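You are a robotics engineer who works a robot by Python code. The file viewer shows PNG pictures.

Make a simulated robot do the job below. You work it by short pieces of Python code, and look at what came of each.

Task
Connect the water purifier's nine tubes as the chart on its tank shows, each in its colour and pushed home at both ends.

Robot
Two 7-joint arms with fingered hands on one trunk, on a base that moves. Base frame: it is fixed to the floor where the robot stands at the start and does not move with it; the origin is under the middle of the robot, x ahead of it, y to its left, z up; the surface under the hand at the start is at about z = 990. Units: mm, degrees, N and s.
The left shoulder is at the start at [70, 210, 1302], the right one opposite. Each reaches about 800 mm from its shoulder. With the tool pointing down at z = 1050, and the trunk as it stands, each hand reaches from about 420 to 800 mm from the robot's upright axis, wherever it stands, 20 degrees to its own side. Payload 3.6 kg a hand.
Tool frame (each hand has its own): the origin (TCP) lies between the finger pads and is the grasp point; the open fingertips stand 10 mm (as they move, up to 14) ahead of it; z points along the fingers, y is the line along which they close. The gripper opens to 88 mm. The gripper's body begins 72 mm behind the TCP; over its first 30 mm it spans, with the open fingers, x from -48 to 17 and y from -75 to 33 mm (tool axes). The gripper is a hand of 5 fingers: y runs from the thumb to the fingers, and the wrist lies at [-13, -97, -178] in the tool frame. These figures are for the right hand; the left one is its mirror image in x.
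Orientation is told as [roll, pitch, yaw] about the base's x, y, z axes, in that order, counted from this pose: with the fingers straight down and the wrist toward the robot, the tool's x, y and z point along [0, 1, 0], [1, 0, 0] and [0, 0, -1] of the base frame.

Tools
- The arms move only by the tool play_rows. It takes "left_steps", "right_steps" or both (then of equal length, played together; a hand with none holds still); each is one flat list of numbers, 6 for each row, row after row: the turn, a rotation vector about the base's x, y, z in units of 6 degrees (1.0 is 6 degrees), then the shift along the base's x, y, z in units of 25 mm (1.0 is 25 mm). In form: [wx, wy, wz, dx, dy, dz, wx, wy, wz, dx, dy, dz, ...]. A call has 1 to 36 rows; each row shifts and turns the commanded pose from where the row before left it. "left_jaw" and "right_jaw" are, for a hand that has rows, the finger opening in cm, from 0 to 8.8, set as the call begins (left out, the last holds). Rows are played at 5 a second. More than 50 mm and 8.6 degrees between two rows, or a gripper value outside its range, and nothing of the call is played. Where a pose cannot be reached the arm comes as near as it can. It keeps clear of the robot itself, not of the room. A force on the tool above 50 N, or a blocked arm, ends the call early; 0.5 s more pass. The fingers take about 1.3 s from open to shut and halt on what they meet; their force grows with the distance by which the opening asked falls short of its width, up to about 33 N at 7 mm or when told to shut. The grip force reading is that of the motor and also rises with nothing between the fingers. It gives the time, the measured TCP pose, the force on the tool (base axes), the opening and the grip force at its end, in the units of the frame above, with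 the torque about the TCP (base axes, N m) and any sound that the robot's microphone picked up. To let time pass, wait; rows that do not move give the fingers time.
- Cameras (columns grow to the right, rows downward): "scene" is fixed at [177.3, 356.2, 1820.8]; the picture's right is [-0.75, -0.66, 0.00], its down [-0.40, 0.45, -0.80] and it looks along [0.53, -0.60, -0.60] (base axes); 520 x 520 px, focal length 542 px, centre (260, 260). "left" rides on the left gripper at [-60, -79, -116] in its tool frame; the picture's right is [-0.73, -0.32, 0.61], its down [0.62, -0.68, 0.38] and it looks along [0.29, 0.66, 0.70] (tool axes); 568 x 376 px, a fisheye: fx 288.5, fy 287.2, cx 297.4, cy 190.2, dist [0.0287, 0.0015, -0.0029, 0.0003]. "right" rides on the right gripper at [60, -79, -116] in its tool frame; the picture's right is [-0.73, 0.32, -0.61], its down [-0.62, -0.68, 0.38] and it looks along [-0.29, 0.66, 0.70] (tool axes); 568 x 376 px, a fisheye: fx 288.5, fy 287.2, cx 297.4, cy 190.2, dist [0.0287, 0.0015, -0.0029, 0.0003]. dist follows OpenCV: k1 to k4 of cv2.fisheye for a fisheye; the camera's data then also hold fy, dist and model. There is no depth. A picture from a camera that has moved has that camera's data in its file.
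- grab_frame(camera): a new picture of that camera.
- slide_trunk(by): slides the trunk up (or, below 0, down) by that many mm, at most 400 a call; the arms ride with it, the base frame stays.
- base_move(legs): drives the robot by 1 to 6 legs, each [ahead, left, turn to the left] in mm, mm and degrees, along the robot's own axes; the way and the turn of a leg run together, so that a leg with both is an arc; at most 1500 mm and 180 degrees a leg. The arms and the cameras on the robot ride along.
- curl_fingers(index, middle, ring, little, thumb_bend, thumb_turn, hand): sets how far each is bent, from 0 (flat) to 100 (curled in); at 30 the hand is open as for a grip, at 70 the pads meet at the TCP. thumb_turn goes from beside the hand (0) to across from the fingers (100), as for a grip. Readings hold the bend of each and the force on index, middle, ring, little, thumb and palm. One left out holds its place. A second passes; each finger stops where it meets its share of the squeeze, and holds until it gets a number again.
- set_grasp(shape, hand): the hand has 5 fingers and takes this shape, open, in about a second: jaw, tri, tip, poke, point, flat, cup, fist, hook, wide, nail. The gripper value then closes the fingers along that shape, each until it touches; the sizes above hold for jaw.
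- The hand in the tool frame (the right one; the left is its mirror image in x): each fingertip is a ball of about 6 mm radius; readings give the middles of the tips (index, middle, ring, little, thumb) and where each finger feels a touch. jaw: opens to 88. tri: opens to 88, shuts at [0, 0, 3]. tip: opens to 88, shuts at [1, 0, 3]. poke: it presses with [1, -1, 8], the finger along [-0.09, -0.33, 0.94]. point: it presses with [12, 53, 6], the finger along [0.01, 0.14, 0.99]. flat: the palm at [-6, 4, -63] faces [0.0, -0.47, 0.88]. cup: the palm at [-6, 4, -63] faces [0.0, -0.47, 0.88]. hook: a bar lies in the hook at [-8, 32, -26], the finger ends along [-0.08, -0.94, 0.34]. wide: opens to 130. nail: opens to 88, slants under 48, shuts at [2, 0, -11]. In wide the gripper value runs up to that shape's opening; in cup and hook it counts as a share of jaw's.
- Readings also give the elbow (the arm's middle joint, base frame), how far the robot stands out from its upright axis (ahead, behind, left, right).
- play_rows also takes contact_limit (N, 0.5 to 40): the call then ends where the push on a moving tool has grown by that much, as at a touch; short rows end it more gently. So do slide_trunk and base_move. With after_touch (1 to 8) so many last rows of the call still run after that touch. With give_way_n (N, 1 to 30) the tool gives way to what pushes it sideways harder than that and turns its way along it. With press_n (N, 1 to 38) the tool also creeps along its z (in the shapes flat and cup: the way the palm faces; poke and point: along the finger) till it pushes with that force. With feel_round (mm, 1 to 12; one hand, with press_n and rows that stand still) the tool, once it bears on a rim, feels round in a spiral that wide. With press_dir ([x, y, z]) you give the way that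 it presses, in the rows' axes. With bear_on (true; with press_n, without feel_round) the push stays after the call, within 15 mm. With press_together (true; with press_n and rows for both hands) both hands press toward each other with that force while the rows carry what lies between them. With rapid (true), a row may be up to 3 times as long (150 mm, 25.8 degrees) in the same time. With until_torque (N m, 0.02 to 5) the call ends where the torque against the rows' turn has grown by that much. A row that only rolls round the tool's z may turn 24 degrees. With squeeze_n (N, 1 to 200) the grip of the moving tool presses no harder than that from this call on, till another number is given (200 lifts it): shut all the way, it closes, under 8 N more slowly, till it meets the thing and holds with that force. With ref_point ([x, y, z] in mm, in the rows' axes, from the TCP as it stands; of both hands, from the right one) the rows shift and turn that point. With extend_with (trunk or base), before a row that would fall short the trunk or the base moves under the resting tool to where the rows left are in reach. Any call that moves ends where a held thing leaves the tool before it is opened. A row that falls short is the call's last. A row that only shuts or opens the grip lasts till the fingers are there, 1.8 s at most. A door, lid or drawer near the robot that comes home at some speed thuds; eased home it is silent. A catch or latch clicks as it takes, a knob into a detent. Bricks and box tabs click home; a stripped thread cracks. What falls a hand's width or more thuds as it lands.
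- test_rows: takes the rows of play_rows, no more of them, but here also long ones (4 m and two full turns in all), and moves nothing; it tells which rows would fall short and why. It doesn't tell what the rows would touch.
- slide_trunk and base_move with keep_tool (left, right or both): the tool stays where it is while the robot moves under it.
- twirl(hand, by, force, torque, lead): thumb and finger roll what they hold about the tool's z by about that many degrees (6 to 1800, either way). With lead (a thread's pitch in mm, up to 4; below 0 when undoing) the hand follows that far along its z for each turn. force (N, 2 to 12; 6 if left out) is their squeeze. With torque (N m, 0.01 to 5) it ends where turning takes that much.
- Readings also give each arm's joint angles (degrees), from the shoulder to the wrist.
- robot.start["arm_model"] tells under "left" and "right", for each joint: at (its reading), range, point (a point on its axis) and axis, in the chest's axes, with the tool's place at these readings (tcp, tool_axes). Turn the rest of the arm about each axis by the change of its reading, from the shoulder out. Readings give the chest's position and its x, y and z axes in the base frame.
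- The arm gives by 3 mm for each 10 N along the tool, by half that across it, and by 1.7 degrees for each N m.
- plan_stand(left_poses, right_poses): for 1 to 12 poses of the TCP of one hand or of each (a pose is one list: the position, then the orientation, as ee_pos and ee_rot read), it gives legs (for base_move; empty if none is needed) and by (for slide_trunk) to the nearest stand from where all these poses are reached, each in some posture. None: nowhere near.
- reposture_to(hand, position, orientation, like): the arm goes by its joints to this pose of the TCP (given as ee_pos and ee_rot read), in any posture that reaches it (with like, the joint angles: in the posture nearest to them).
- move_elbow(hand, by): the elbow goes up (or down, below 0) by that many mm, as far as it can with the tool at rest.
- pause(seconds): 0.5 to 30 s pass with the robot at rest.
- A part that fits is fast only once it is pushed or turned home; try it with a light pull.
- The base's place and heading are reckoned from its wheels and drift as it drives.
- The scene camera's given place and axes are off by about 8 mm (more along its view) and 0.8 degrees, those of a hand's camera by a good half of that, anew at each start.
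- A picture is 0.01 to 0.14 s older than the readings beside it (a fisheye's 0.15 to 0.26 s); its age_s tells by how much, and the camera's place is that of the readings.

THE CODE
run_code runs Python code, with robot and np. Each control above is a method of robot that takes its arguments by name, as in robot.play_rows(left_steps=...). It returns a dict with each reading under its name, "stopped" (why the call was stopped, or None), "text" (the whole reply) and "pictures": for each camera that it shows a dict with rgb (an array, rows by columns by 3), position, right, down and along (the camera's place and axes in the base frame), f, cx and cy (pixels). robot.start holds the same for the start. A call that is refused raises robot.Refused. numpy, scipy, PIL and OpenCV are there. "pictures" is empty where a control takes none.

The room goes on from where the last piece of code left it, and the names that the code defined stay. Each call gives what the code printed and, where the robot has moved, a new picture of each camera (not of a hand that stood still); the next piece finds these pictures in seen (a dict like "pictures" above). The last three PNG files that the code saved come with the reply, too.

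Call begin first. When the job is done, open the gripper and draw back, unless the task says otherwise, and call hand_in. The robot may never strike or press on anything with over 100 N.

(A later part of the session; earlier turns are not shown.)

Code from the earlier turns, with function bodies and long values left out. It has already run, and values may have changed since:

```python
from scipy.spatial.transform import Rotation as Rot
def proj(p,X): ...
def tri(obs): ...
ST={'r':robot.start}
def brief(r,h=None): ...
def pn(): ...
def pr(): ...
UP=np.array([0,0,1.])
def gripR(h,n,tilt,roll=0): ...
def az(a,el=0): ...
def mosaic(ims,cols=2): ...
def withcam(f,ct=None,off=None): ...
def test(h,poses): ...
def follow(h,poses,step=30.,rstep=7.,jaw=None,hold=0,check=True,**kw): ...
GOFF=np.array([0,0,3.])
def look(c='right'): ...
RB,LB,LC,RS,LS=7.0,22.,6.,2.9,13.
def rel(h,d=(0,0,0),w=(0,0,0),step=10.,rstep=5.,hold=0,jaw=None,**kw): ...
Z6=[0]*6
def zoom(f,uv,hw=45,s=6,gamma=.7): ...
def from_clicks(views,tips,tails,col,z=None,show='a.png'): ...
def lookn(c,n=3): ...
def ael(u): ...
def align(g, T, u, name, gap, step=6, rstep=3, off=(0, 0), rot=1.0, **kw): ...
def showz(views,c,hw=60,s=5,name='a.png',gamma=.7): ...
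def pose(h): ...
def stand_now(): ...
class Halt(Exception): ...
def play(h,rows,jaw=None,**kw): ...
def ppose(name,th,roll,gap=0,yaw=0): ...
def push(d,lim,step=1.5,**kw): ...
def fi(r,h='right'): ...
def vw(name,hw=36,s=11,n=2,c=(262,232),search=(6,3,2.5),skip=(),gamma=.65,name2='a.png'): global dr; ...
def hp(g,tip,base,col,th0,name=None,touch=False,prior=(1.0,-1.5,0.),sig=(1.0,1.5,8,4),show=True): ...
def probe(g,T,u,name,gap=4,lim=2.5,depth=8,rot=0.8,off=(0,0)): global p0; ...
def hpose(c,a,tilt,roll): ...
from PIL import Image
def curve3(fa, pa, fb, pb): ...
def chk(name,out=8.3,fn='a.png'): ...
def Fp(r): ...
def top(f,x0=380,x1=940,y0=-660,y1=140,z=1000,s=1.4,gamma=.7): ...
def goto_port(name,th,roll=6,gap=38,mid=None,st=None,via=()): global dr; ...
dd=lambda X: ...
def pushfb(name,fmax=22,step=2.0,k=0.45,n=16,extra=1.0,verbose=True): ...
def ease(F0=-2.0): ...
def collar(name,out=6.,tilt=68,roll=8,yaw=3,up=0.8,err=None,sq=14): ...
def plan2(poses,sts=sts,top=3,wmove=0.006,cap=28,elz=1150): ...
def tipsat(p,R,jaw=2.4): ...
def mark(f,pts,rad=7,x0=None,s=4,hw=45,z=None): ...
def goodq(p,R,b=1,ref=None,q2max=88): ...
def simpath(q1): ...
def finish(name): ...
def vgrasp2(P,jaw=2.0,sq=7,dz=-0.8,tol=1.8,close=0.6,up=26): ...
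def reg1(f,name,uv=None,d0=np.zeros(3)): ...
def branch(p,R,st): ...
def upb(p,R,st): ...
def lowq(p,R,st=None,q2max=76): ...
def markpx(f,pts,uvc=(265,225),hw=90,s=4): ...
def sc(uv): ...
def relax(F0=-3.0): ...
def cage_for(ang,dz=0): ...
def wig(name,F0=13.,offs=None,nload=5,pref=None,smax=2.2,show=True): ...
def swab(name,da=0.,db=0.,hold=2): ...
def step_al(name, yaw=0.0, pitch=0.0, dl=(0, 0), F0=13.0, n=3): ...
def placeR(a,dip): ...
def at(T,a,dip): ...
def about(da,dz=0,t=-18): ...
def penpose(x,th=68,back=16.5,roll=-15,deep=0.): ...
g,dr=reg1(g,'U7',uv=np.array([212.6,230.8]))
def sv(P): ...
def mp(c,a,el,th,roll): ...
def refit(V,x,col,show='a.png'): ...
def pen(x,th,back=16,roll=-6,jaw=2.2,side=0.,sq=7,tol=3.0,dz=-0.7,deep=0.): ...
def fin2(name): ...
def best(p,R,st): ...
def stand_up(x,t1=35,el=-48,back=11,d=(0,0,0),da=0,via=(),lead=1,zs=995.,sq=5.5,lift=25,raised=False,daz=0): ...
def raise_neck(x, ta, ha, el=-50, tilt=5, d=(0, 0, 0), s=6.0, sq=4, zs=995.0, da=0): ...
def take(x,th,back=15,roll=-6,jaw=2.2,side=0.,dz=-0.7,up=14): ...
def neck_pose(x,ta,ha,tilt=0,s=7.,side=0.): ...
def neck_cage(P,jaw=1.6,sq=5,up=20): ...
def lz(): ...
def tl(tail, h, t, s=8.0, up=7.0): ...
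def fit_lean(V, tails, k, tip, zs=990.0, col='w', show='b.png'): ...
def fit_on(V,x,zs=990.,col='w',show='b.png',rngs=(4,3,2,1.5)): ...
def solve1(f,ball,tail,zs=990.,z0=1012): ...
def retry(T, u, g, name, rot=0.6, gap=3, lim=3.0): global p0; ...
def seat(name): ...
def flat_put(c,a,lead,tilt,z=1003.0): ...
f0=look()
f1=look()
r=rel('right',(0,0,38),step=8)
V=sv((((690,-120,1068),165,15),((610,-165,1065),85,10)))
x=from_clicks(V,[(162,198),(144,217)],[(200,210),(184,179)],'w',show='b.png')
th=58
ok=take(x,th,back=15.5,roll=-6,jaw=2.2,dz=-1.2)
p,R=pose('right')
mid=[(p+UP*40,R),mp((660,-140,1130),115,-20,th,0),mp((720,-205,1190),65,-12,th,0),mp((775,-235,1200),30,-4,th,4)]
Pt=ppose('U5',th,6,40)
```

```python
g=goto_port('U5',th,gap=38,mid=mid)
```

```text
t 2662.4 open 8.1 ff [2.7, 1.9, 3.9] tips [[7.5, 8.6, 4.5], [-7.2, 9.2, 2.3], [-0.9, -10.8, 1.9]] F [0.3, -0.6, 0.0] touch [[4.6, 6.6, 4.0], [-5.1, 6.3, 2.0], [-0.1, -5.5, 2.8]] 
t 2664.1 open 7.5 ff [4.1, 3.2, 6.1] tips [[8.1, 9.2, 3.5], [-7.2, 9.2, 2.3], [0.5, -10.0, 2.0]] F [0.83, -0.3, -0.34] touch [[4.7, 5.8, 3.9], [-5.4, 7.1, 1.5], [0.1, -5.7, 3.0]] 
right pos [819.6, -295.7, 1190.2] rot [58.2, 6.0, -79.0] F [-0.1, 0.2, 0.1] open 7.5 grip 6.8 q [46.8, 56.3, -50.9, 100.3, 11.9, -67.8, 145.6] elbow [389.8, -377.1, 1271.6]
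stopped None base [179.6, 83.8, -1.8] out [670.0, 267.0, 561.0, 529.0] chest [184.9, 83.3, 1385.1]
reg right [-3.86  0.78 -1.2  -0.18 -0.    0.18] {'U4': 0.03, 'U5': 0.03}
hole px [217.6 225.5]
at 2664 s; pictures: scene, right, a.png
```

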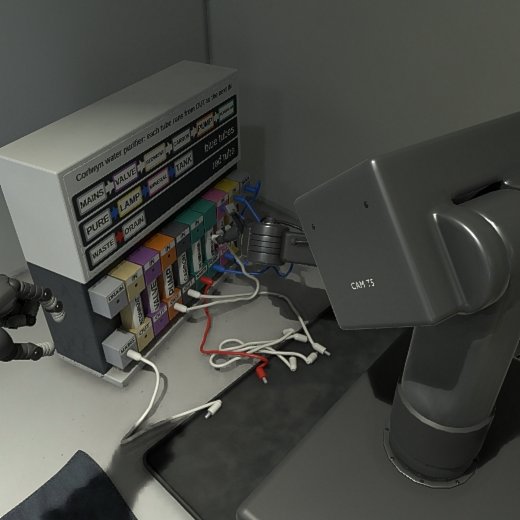

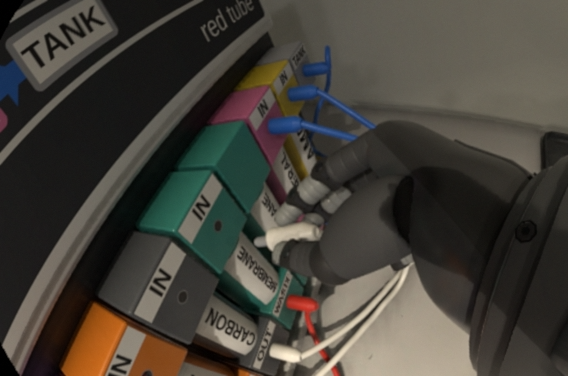

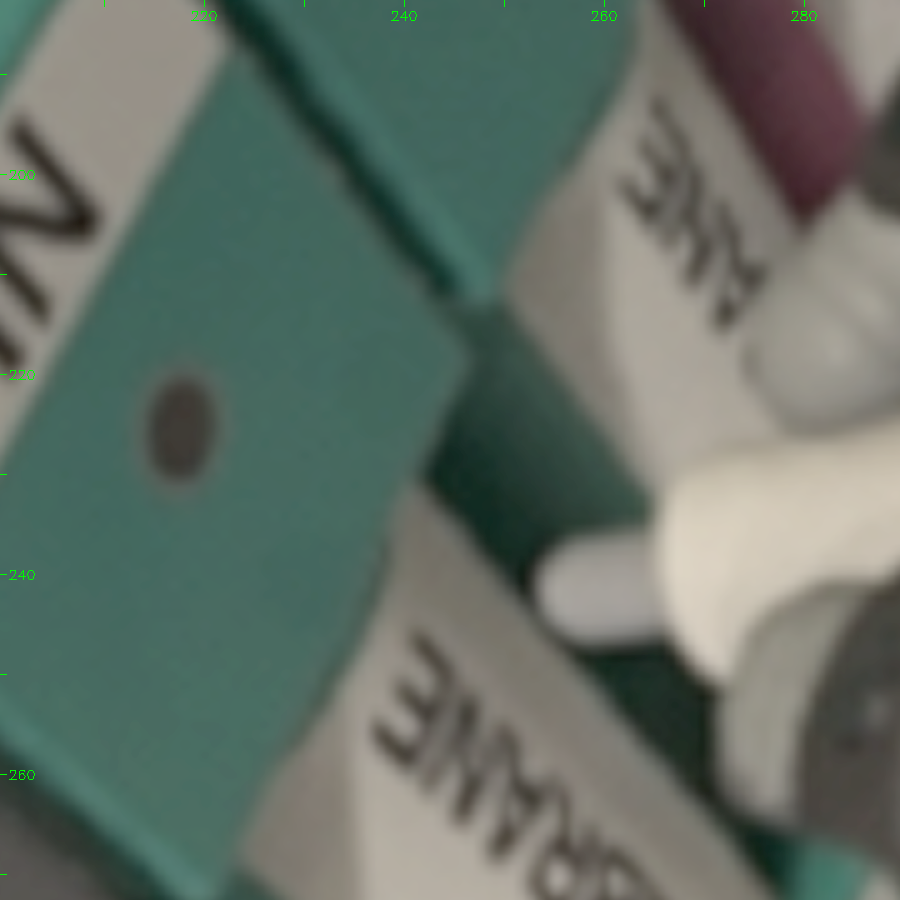

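```python
T,u=hp(g,(253.0,242.0),(265.7,240.3),'w',65,'U5',prior=(0.3,-1.0,-4),sig=(0.9,1.0,8,6))
r=align(g,T,u,'U5',9,step=6,rstep=3,rot=0.85); fi(r); brief(r,'right')
g=vw('U5',c=(258,234),hw=32,s=12)
```

```text
front,ey,ev,th,yaw [12.8  0.3 -0.9 66.5 -7.1] cost 0.2 nE 0 apex [253.  241.9] base [265.7 240.4]
tip rel port (n,r,up): [-27.78  -5.56  -5.38] axis az/el err [ 8.4 -7.5]
t 2665.9 open 7.5 ff [2.4, 1.4, 2.9] tips [[7.2, 9.6, 4.8], [-8.1, 11.1, 2.5], [-0.6, -10.9, 1.7]] F [0.2, -0.11, -0.45] touch [[5.2, 6.0, 4.5], [-5.4, 6.2, 2.0], [0.5, -5.9, 2.1]] 
right pos [838.3, -294.9, 1191.4] rot [64.5, 5.9, -85.7] F [0.5, 0.7, 0.0] open 7.5 grip 5.5 q [46.3, 50.0, -50.3, 95.8, 1.5, -71.4, 153.9] elbow [406.2, -355.3, 1249.8]
stopped None base [179.6, 83.8, -1.8] out [687.0, 267.0, 561.0, 509.0] chest [184.6, 83.3, 1385.1]
reg right [-2.95 -0.79 -1.13  0.06  0.01 -0.09] {'U4': 0.01, 'U5': 0.01}
hole px [241.2 244.9]
at 2666 s; pictures: scene, right, b.png, a.png
```

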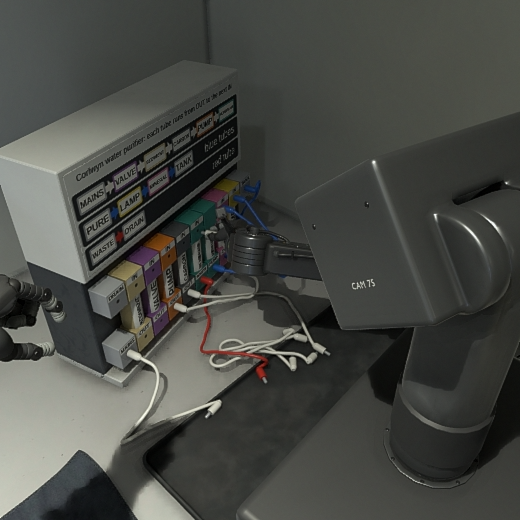

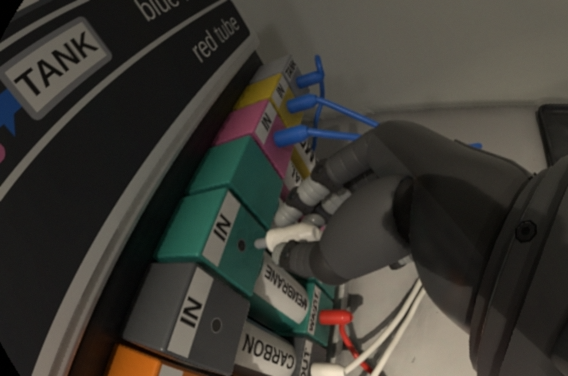

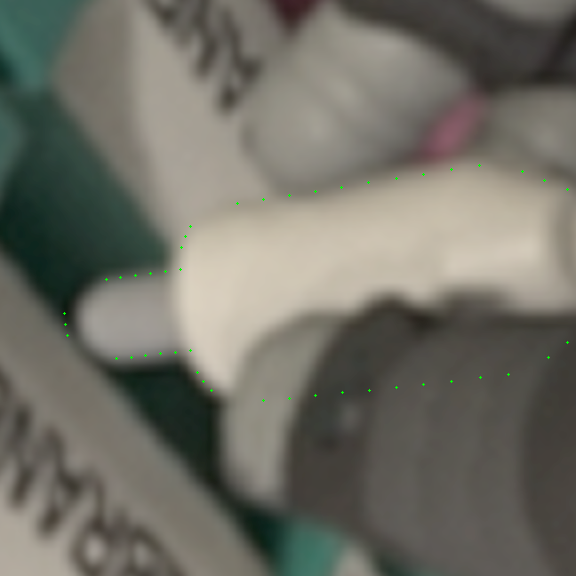

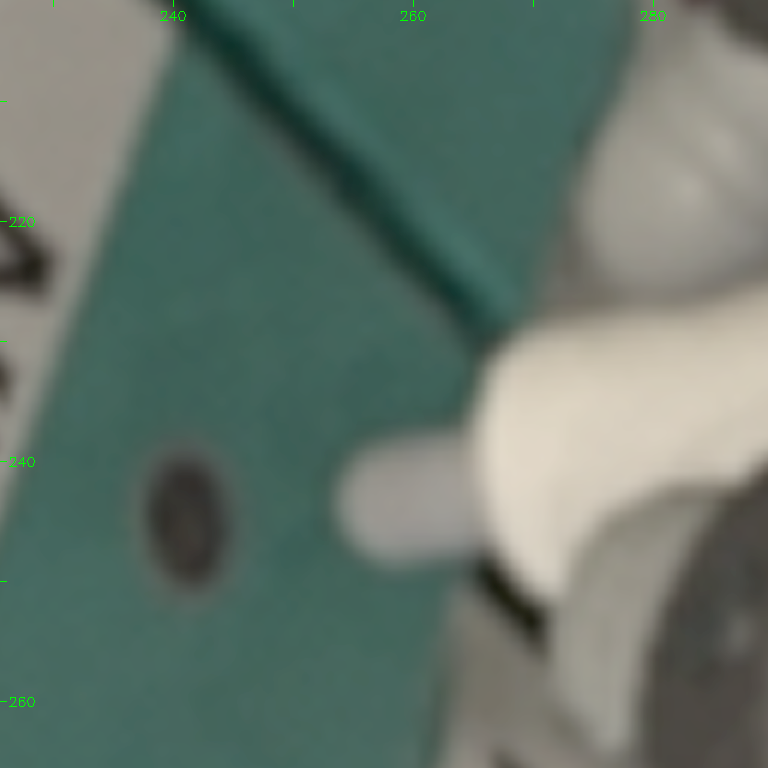

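```python
T,u=hp(g,(253.4,244.0),(265.5,241.7),'w',69,'U5',prior=(0.3,-1.0,-5),sig=(0.9,1.0,8,6))
play('right',[Z6]*1,jaw=0.35,squeeze_n=7)
g=probe(g,T,u,'U5',rot=0.8,gap=3.5,lim=3.0)
```

```text
front,ey,ev,th,yaw [13.2  0.4 -0.9 69.2 -8.2] cost 0.2 nE 0 apex [253.4 243.9] base [265.5 241.8]
tip rel port (n,r,up): [-8.17  1.26 -1.76] axis az/el err [ 2.  -3.8]
adv 0.3 F(n,r,z) [-0.8 -0.6  0.5] ff [4.7, 5.2, 0.0, 0.0, 7.2, 0.0] stop 
t 2670.3 open 5.7 ff [4.7, 5.2, 7.2] tips [[6.8, 7.8, 2.7], [-7.7, 10.1, 4.5], [-1.0, -10.0, 1.1]] F [-0.9, 0.4, 0.5] touch [[3.8, 6.0, 3.6], [-5.4, 6.9, 2.9], [-0.7, -5.6, 2.2]] stopped in row 8 (right h
register: too few 1
hole px [256.2 245.7]
at 2670 s; pictures: scene, right, b.png, a.png
```

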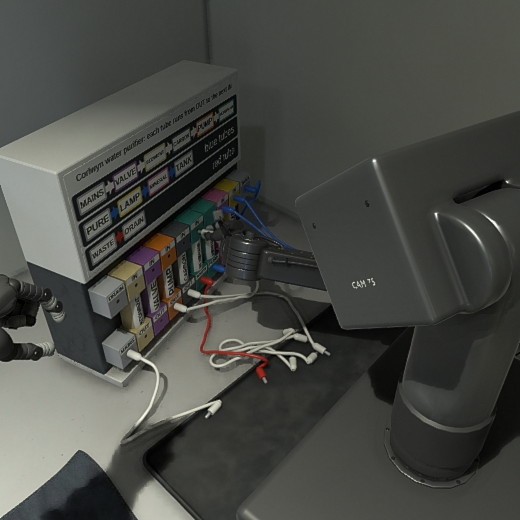

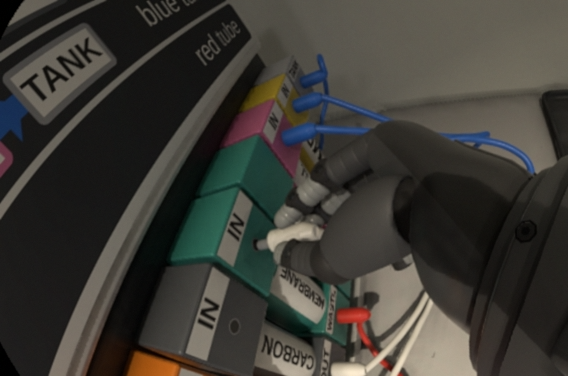

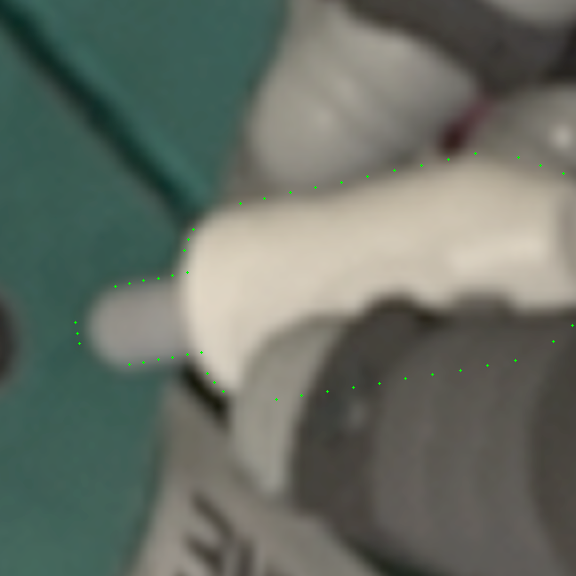

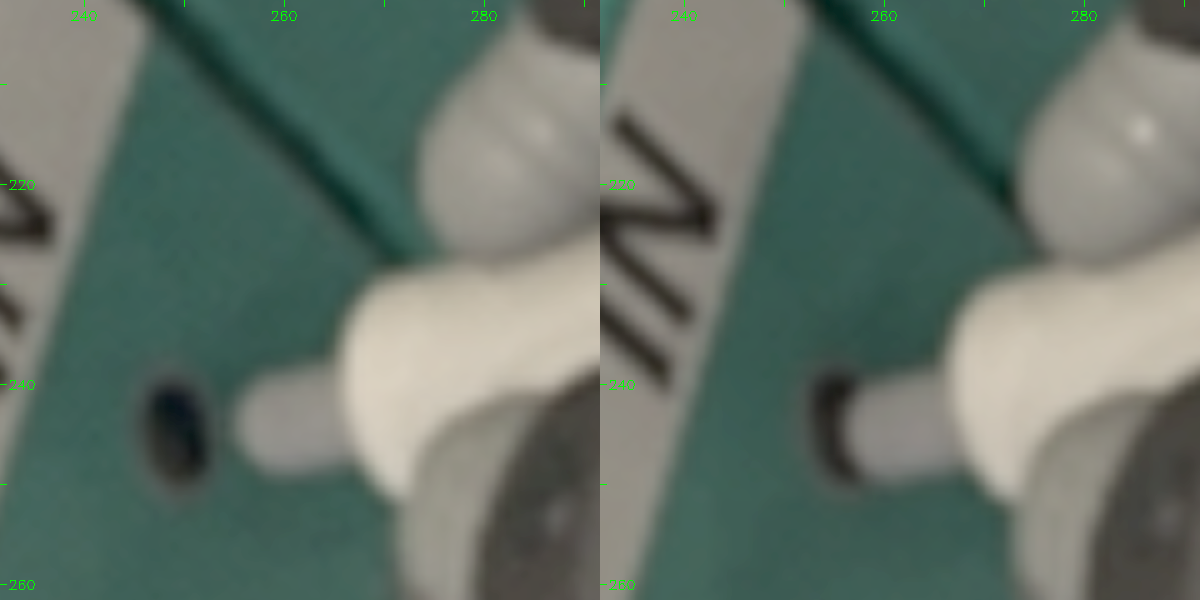

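```python
g,dr=reg1(g,'U5',uv=np.array([255.8,244.5]),d0=dr) if False else (g,dr)
f=dict(g); f['position']=withcam(g)['position']; g,dr=reg1(withcam(g),'U5',uv=np.array([255.8,244.5]),d0=dr)
T,u=hp(g,(256.0,245.2),(266.8,242.8),'w',72,'U5',touch=True,prior=(0.2,-1.2,-5),sig=(1.0,1.2,8,6))
r=rel('right',-pn()*2.5,step=3)
g=retry(T,u,g,'U5',rot=0.5)
```

```text
reg1 [-0.95  0.85  0.18]
front,ey,ev,th,yaw [13.8  1.  -1.9 73.  -6.5] cost 0.8 nE 0 apex [256.  245.1] base [266.6 243. ]
tip rel port (n,r,up): [-0.13  0.4  -1.12] axis az/el err [-0.7 -4.5]
adv 4.9 F(n,r,z) [-1.8  0.4 -0.5] ff [3.0, 5.3, 0.0, 0.1, 7.1, 0.0] stop 
t 2674.5 open 4.6 ff [3.0, 5.3, 7.1] tips [[8.1, 6.5, 2.3], [-5.8, 9.7, 2.7], [0.8, -10.0, 3.3]] F [-1.7, -0.7, -0.5] touch [[5.0, 5.3, 4.0], [-5.5, 7.0, 2.9], [0.1, -6.0, 2.3]] stopped in row 11 (right 
register: too few 1
hole px [262.  242.1]
at 2674 s; pictures: scene, b.png, a.png
```

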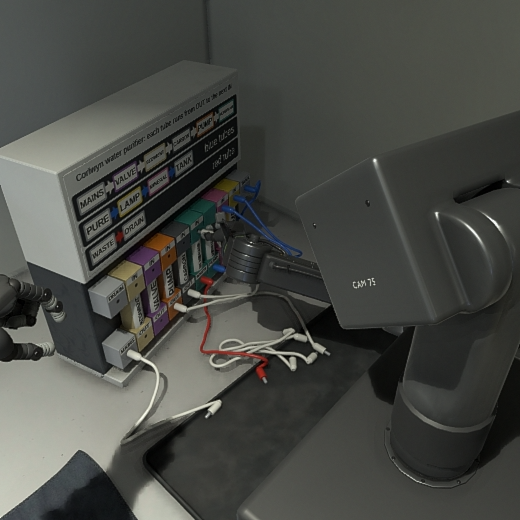

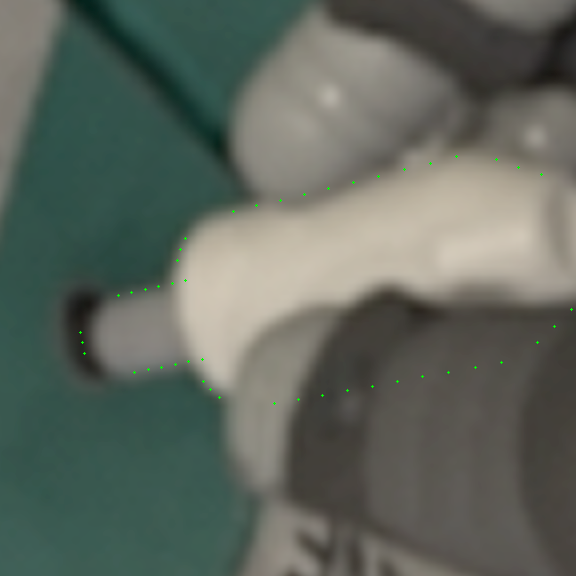

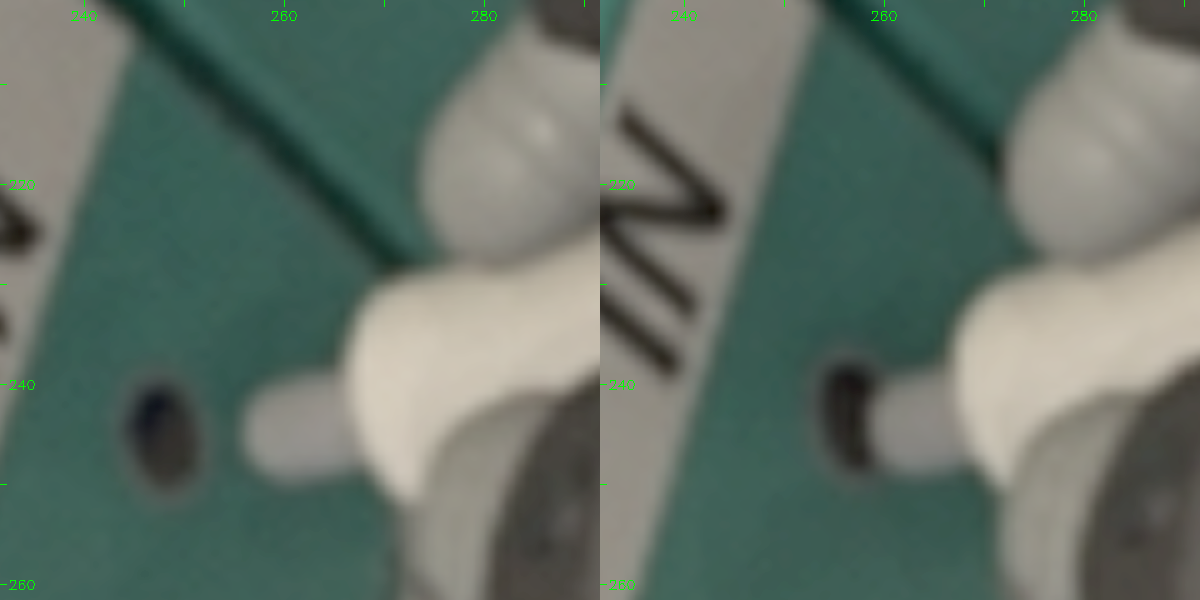

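```python
A_=0.54*pr()-0.84*UP; B_=0.84*pr()+0.54*UP
g,dr=reg1(withcam(g),'U5',uv=np.array([256.8,243.0]),d0=dr)
T,u=hp(g,(258.3,244.8),(267.6,242.6),'w',77,'U5',touch=True,prior=(0.2,-1.5,-4),sig=(1.2,1.5,8,6))
p,R=pose('right'); c=T-dr[:3]-RS*u; w=pr()*5.0
dR=Rot.from_rotvec(np.radians(w)).as_matrix(); print('check el',ael(dR@u))
r=rel('right',-pn()*3,step=3); 
r=rel('right',c+dR@(p-c)-p-3.1*A_+0.4*B_,w,step=3,rstep=3,hold=2); f0=look(); fi(r)
p0=pose('right')[0]+3*pn(); r=push(10,3.0,step=1.0); fi(r); f1=lookn('right',2)
Image.fromarray(mosaic([zoom(f,(262,236),30,10,.65) for f in (f0,f1)],2)).save('a.png')
```

```text
reg1 [-2.85 -1.33 -0.87]
front,ey,ev,th,yaw [12.8  0.6 -1.2 76.1 -4.1] cost 0.1 nE 0 apex [258.3 244.7] base [267.6 242.7]
tip rel port (n,r,up): [-0.03  0.53 -2.59] axis az/el err [-2.2 -5.9]
check el (np.float64(10.64173925415362), np.float64(-0.9534285073751284))
t 2676.7 open 5.4 ff [2.7, 4.0, 5.0] tips [[8.0, 8.0, 3.0], [-5.8, 9.7, 2.7], [0.8, -10.0, 3.3]] F [0.24, -0.29, -0.17] touch [[6.5, 5.9, 4.2], [-4.9, 6.8, 1.9], [0.2, -6.6, 3.1]] 
adv 3.8 F(n,r,z) [-0.4  0.6  0.2] ff [4.7, 4.6, 0.1, 0.1, 7.0, 0.0] stop 
t 2679.0 open 5.8 ff [4.7, 4.6, 7.0] tips [[8.9, 8.1, 3.7], [-8.1, 10.7, 2.7], [-0.2, -9.8, 2.0]] F [-0.3, -0.7, 0.2] touch [[4.9, 6.3, 4.6], [-6.0, 7.1, 2.6], [-0.5, -5.0, 2.8]] stopped in row 9 (right h
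at 2679 s; pictures: scene, right, b.png, a.png
```

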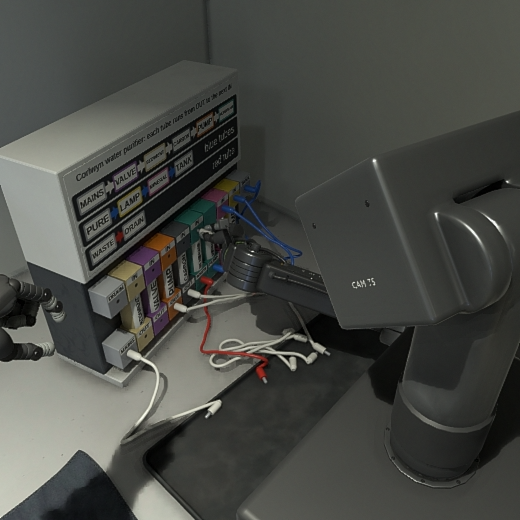

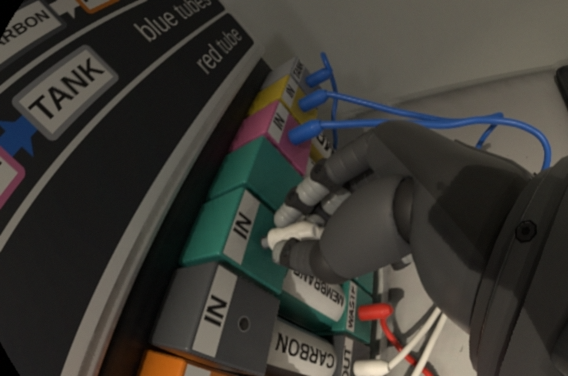

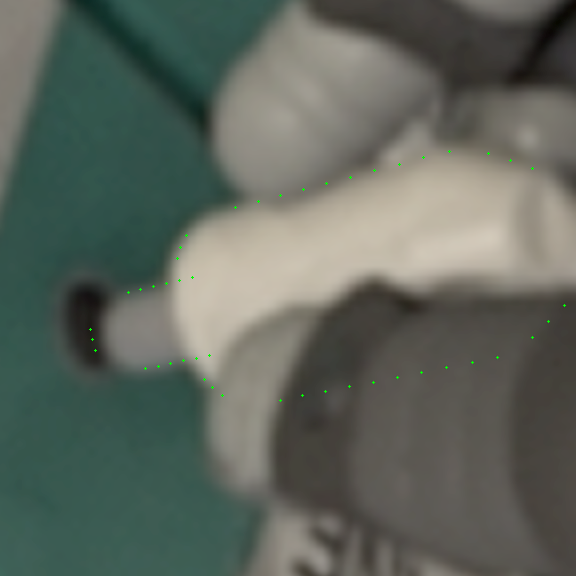

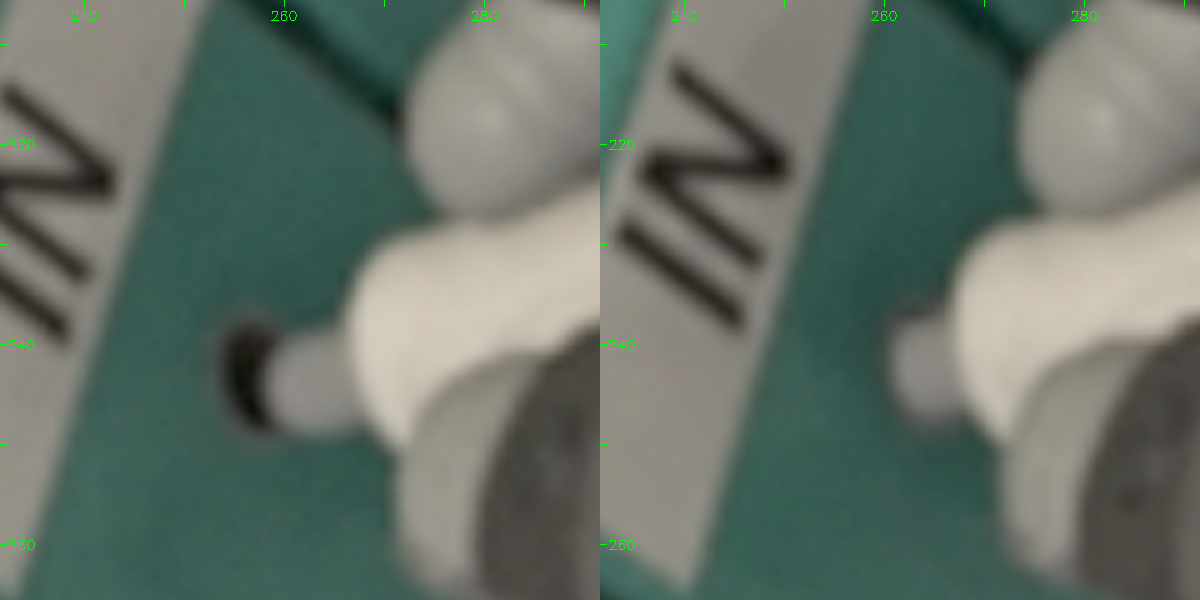

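```python
r=rel('right',pn()*1.5,step=1.5,hold=1)
r=play('right',[Z6]*2,jaw=0.1,squeeze_n=10.5); fi(r)
ok=wig('U5',F0=9.5,offs=[],nload=3,smax=2.8); fi(ST['r'])
```

```text
t 2680.1 open 5.7 ff [6.5, 7.2, 10.6] tips [[7.3, 8.4, 4.7], [-8.1, 10.7, 2.7], [-1.4, -8.2, 2.1]] F [-3.03, -1.01, 0.57] touch [[4.7, 5.2, 3.7], [-5.9, 6.8, 1.3], [-0.6, -4.6, 1.9]] 
(0, 0) n,a,b [ 2.2  0.7 -0.5] F [-3.   0.2  1.4] ff [6.8, 7.3, 10.9] op 5.8
(0, 0) n,a,b [4.2 0.1 0.1] F [-5.9  0.2 -0. ] ff [6.4, 7.7, 11.2] op 6.3
(0, 0) n,a,b [5.3 0.2 0. ] F [-7.7  0.6  0.3] ff [6.7, 7.9, 11.5] op 6.4
NO SNAP U5 t 2682.8
t 2682.8 open 6.4 ff [6.7, 7.9, 11.5] tips [[6.5, 7.0, 2.9], [-8.1, 10.7, 2.7], [-1.4, -8.2, 2.1]] F [-7.46, -2.02, 0.32] touch [[4.4, 4.7, 3.8], [-6.5, 7.3, 2.4], [-1.2, -5.1, 2.5]]
at 2683 s; pictures: scene, right, a.png
```

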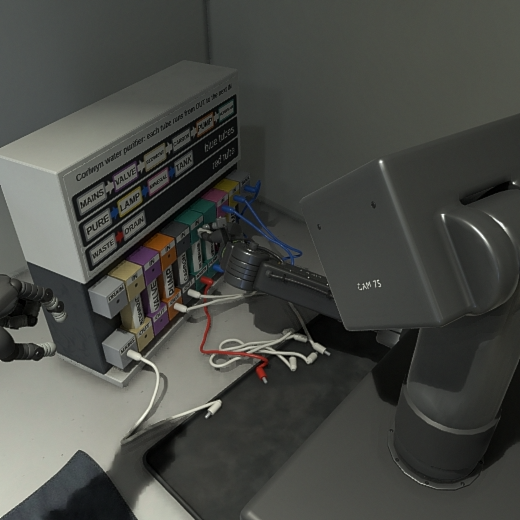

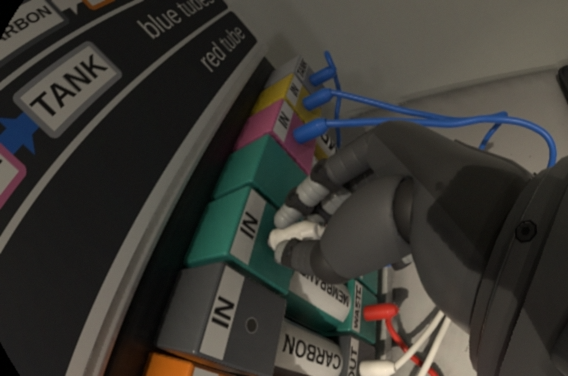

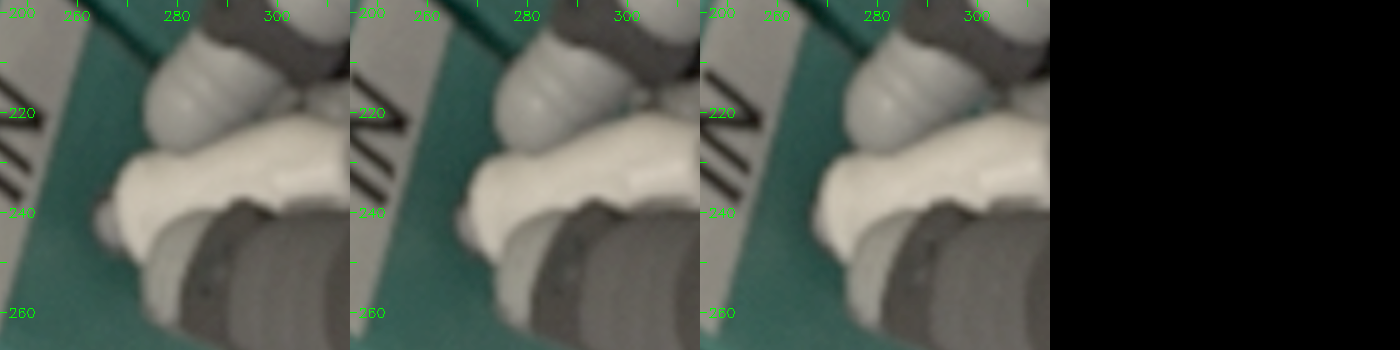

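```python
r=play('right',[Z6]*1,jaw=0.1,squeeze_n=12)
ok=wig('U5',F0=13.5,offs=[],nload=5,smax=2.3,pref=ST['pref']); fi(ST['r'])
if ok: g=fin2('U5')
```

```text
(0, 0) n,a,b [7.1 0.2 0. ] F [-10.4   0.3   0.2] ff [8.2, 9.9, 12.6] op 5.4
(0, 0) n,a,b [8.  0.1 0. ] F [-12.4   0.8  -0.1] ff [8.6, 10.2, 12.9] op 5.2
HEARD snap
(0, 0) n,a,b [8.4 0.  0.2] F [-10.6   0.    0.2] ff [8.7, 9.6, 13.0] op 5.3
SEATED U5 t 2686.2
t 2686.2 open 5.3 ff [8.7, 9.6, 13.0] tips [[7.1, 7.7, 4.2], [-7.2, 9.7, 2.9], [-1.4, -9.5, 2.1]] F [-10.37, -2.02, 0.23] touch [[5.0, 5.6, 3.8], [-5.4, 8.2, 1.2], [-1.4, -5.2, 3.0]] 
final [-9.6  0.1  0.1] [8.5, 9.5, 0.1, 0.1, 13.0, 0.0]
final [-11.3   0.1  -0.1] [8.7, 9.6, 0.0, 0.1, 13.7, 0.1]
eased [0.4 1.9 0. ]
register: too few 1
at 2696 s; pictures: scene, right, a.png, b.png
```

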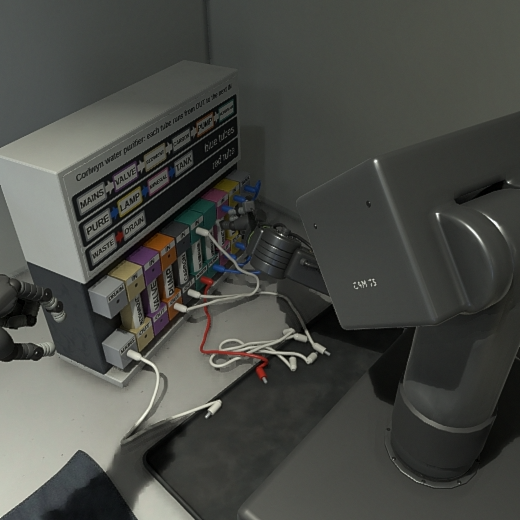

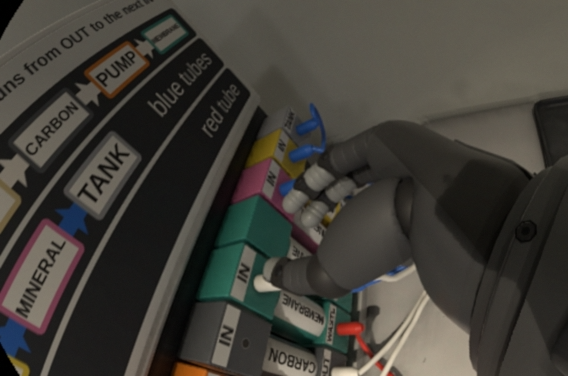

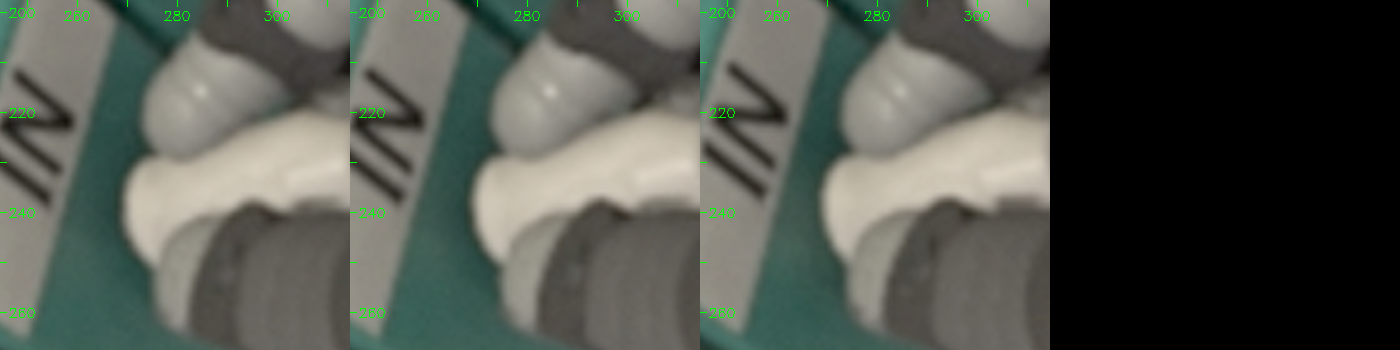

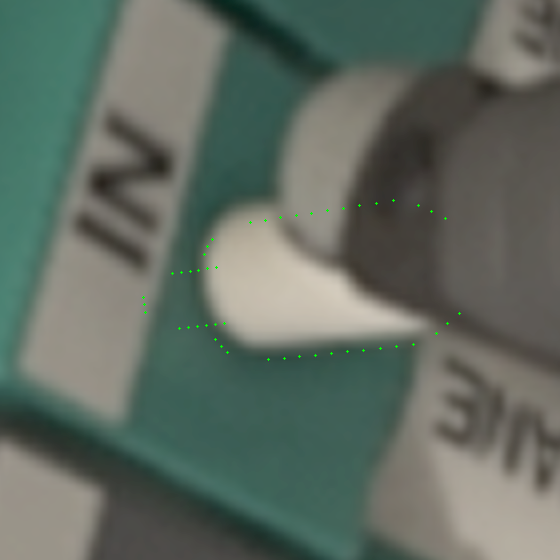

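```python
p,R=pose('right')
r=follow('right',[(p+np.array([-70,0,10]),R),hpose((690,-290,1180),55,30,0),hpose((640,-350,1100),85,12,0)],step=20)
V=sv((((595,-375,1062),85,10),((665,-345,1066),160,12)))
print([v['position'].round() for v in V]); brief(ST['r'],'right')
showz(V,np.array([605,-300,1005.]),hw=75,s=4)
Image.fromarray(zoom(look('scene'),(245,320),95,5,.8)).save('b.png')
```

```text
[array([ 516., -330., 1188.]), array([ 606., -412., 1193.])]
right pos [641.0, -363.6, 1069.4] rot [12.1, -0.4, 67.8] F [0.1, -0.8, 0.2] open 28.2 grip 0.0 q [59.5, 64.6, -71.1, 58.4, 123.3, -80.5, -81.6] elbow [374.2, -398.1, 1316.6]
stopped None base [179.6, 83.8, -1.8] out [544.0, 267.0, 560.0, 599.0] chest [182.3, 82.1, 1386.7]
at 2705 s; pictures: scene, right, a.png, b.png
```

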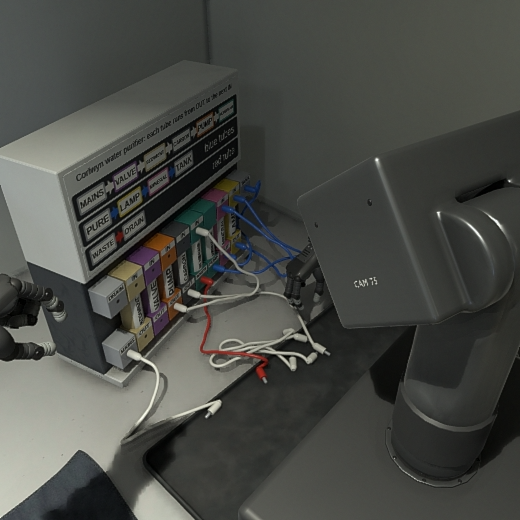

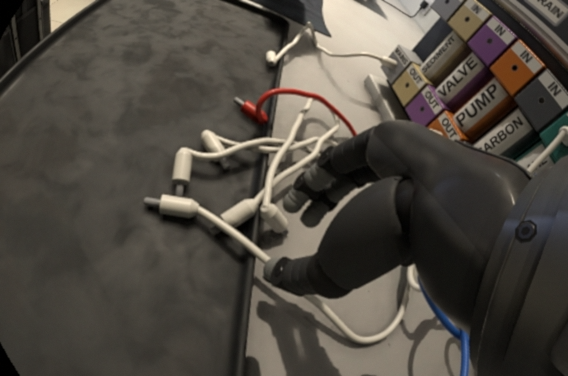

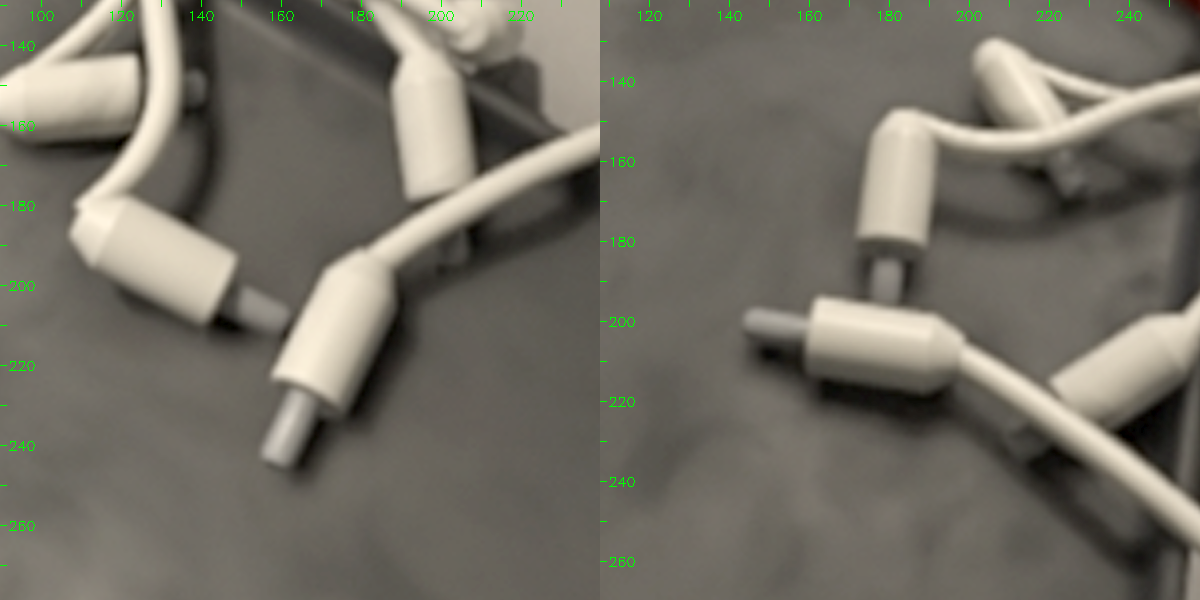

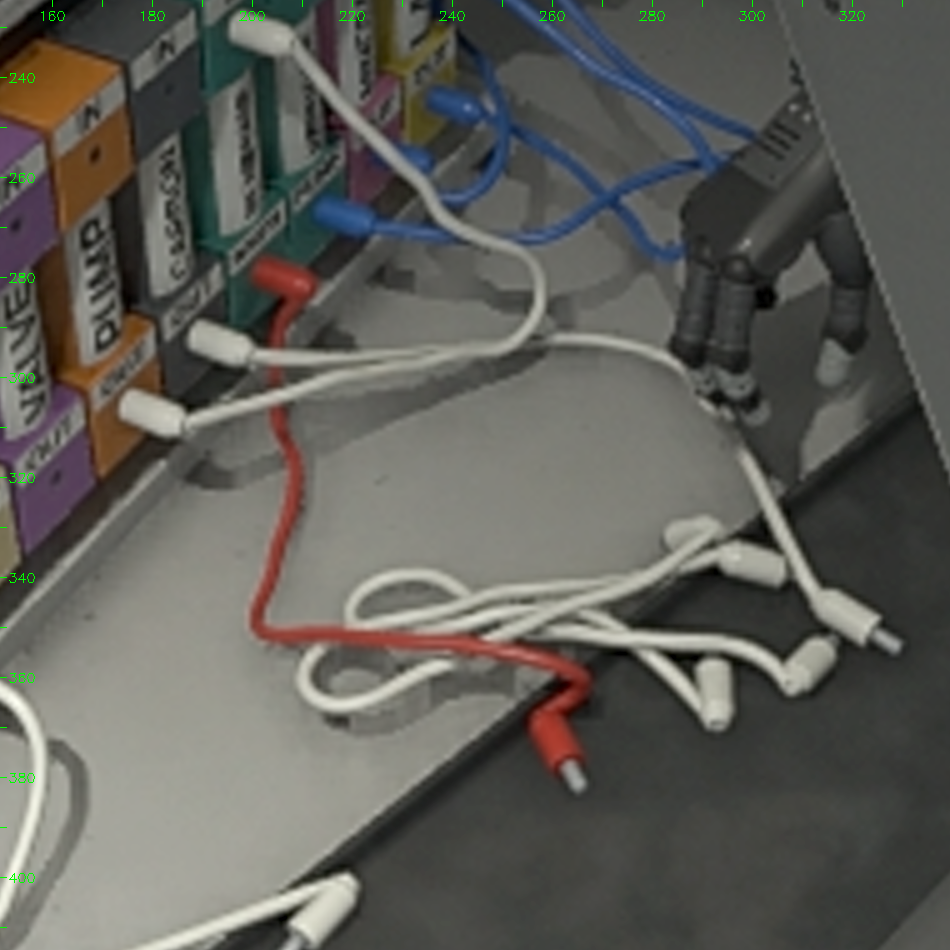

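```python
xq=from_clicks(V,[(158,246),(143,200)],[(183,193),(198,208)],'w',show='b.png')
xw=from_clicks(V,[(163,211),(179,196)],[(109,186),(185,149)],'w',show='c.png')
print('tail',(xq[:3]-28*az(xq[3],xq[4])).round(1))
C=curve3(V[0],[(190,188),(205,178),(225,168),(238,163)],V[1],[(198,208),(215,218),(235,232),(258,252),(275,268)])
```

```text
len 41.7 plug [ 590.  -308.  1000.  -177.9   -6.3] [44, 47] 0.25
len 42.0 plug [ 599.3 -286.8 1004.1  -82.    -9.5] [47, 41] 0.36
tail [ 617.8 -307.  1003.1]
(190, 188) [212. 216.] [ 629. -308. 1000.] [0. 0.]
(205, 178) [230. 229.] [ 645. -314.  997.] [0. 0.]
(225, 168) [259. 253.] [ 674. -323.  984.] [0. 0.]
(238, 163) [275. 268.] [ 691. -331.  978.] [0.1 0.2]
at 2705 s; pictures: b.png, c.png
```

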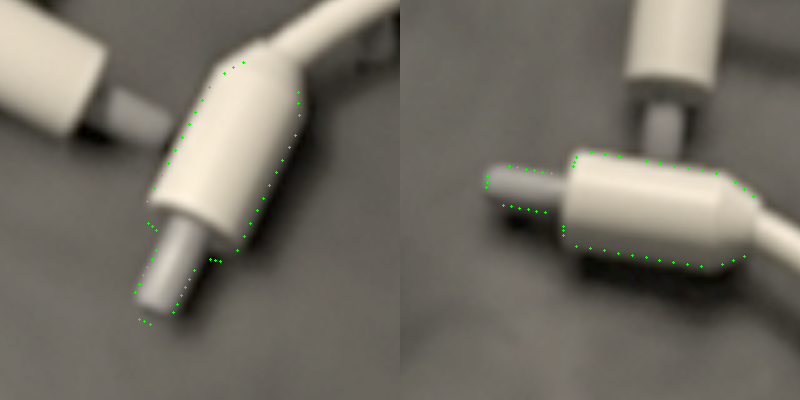

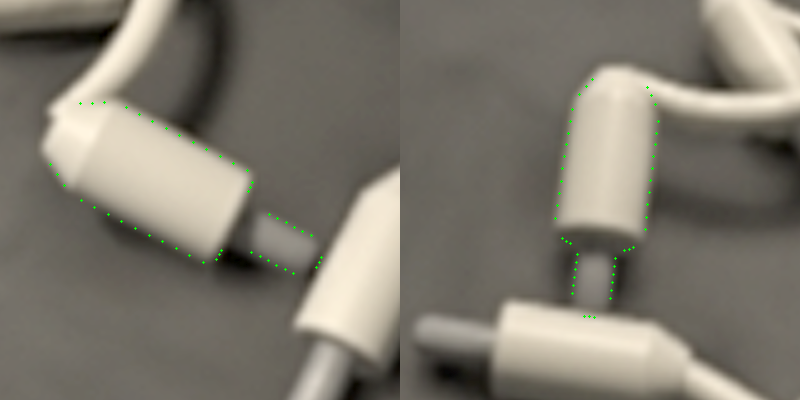

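```python
x=xq.copy(); x[2]=1002; x[4]=-3
def tf(tail,h,t=0,s=8.,up=4.):
    # caged plug on the hand's front side
    R=gripR('right',az(h),t,0); c=np.array(tail,float)-s*az(h)-UP*up; return c-R@GOFF,R
P0=neck_pose(x,-25,152,0,7); print(np.round(tipsat(*P0,1.5),1))
path3=[tf((620,-290,1080),145),tf((620,-190,1085),120),tf((613,-80,1060),112),tf((615,-82,1040),112)]
print([best(*v,stand_now()) for v in [P0]+path3],test('right',[(P0[0]+UP*30,P0[1]),P0]+path3))
try: neck_cage(P0,jaw=1.5,up=40)
except Halt as e: print(e)
```

```text
[[ 624.7 -294.3 1003. ]
 [ 637.  -300.9 1003. ]
 [ 617.7 -322.3 1003. ]]
[34, 36, 22, 15, 18] True
z-want -1.1
t 2715.6 open 0.2 ff [1.1, 0.0, 1.1] tips [[1.2, 5.9, 3.7], [-7.4, -1.8, -47.9], [-0.1, -7.5, 3.6]] F [-0.58, -0.26, 2.06] touch [[2.3, 8.5, 11.1], [2.7, -8.1, 8.4]] 
t 2717.4 open 0.2 ff [0.2, 0.1, 0.1] tips [[1.2, 5.9, 3.7], [-7.0, -2.7, -45.2], [0.3, -8.9, 3.9]] F [-0.19, -0.04, 0.14] touch []
at 2717 s; pictures: scene, right, a.png
```

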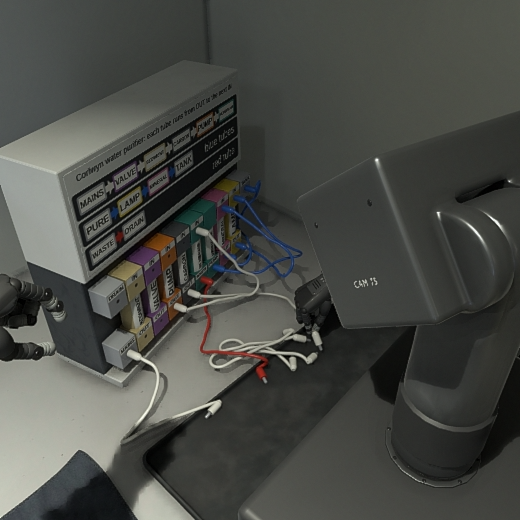

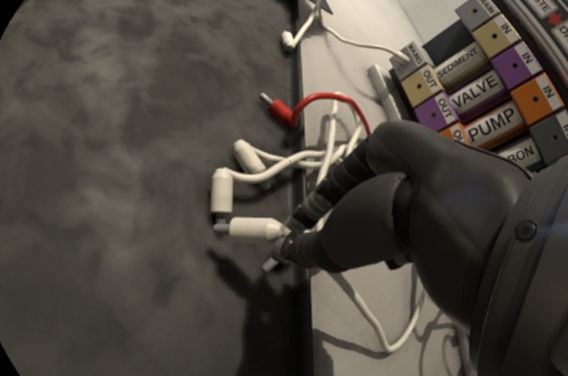

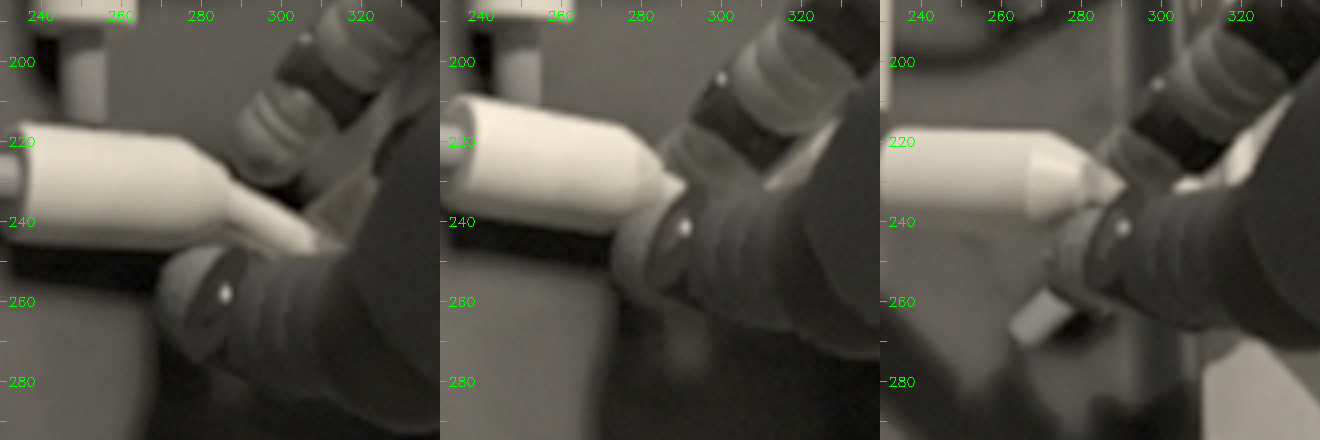

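```python
r=follow('right',path3[:3],step=16,hold=3); f0=lookn('right',2); l0=lookn('left',3); s0=look('scene'); brief(r,'right')
c_=np.array([608,-70,1045.])
Image.fromarray(mosaic([zoom(f0,(262,235),55,5,.7),zoom(l0,proj(l0,c_)[0],55,5,.8),zoom(s0,(245,365),55,5,.8)],3)).save('a.png')
```

```text
right pos [602.1, -103.1, 1058.6] rot [0.2, 0.2, 20.0] F [-0.9, 0.0, -0.2] open 0.2 grip 3.4 q [46.0, 63.0, -72.4, 129.6, 32.8, -59.4, 52.0] elbow [359.2, -395.9, 1274.4]
stopped None base [179.6, 83.8, -1.8] out [469.0, 267.0, 561.0, 538.0] chest [183.5, 82.3, 1384.5]
at 2722 s; pictures: scene, right, a.png
```

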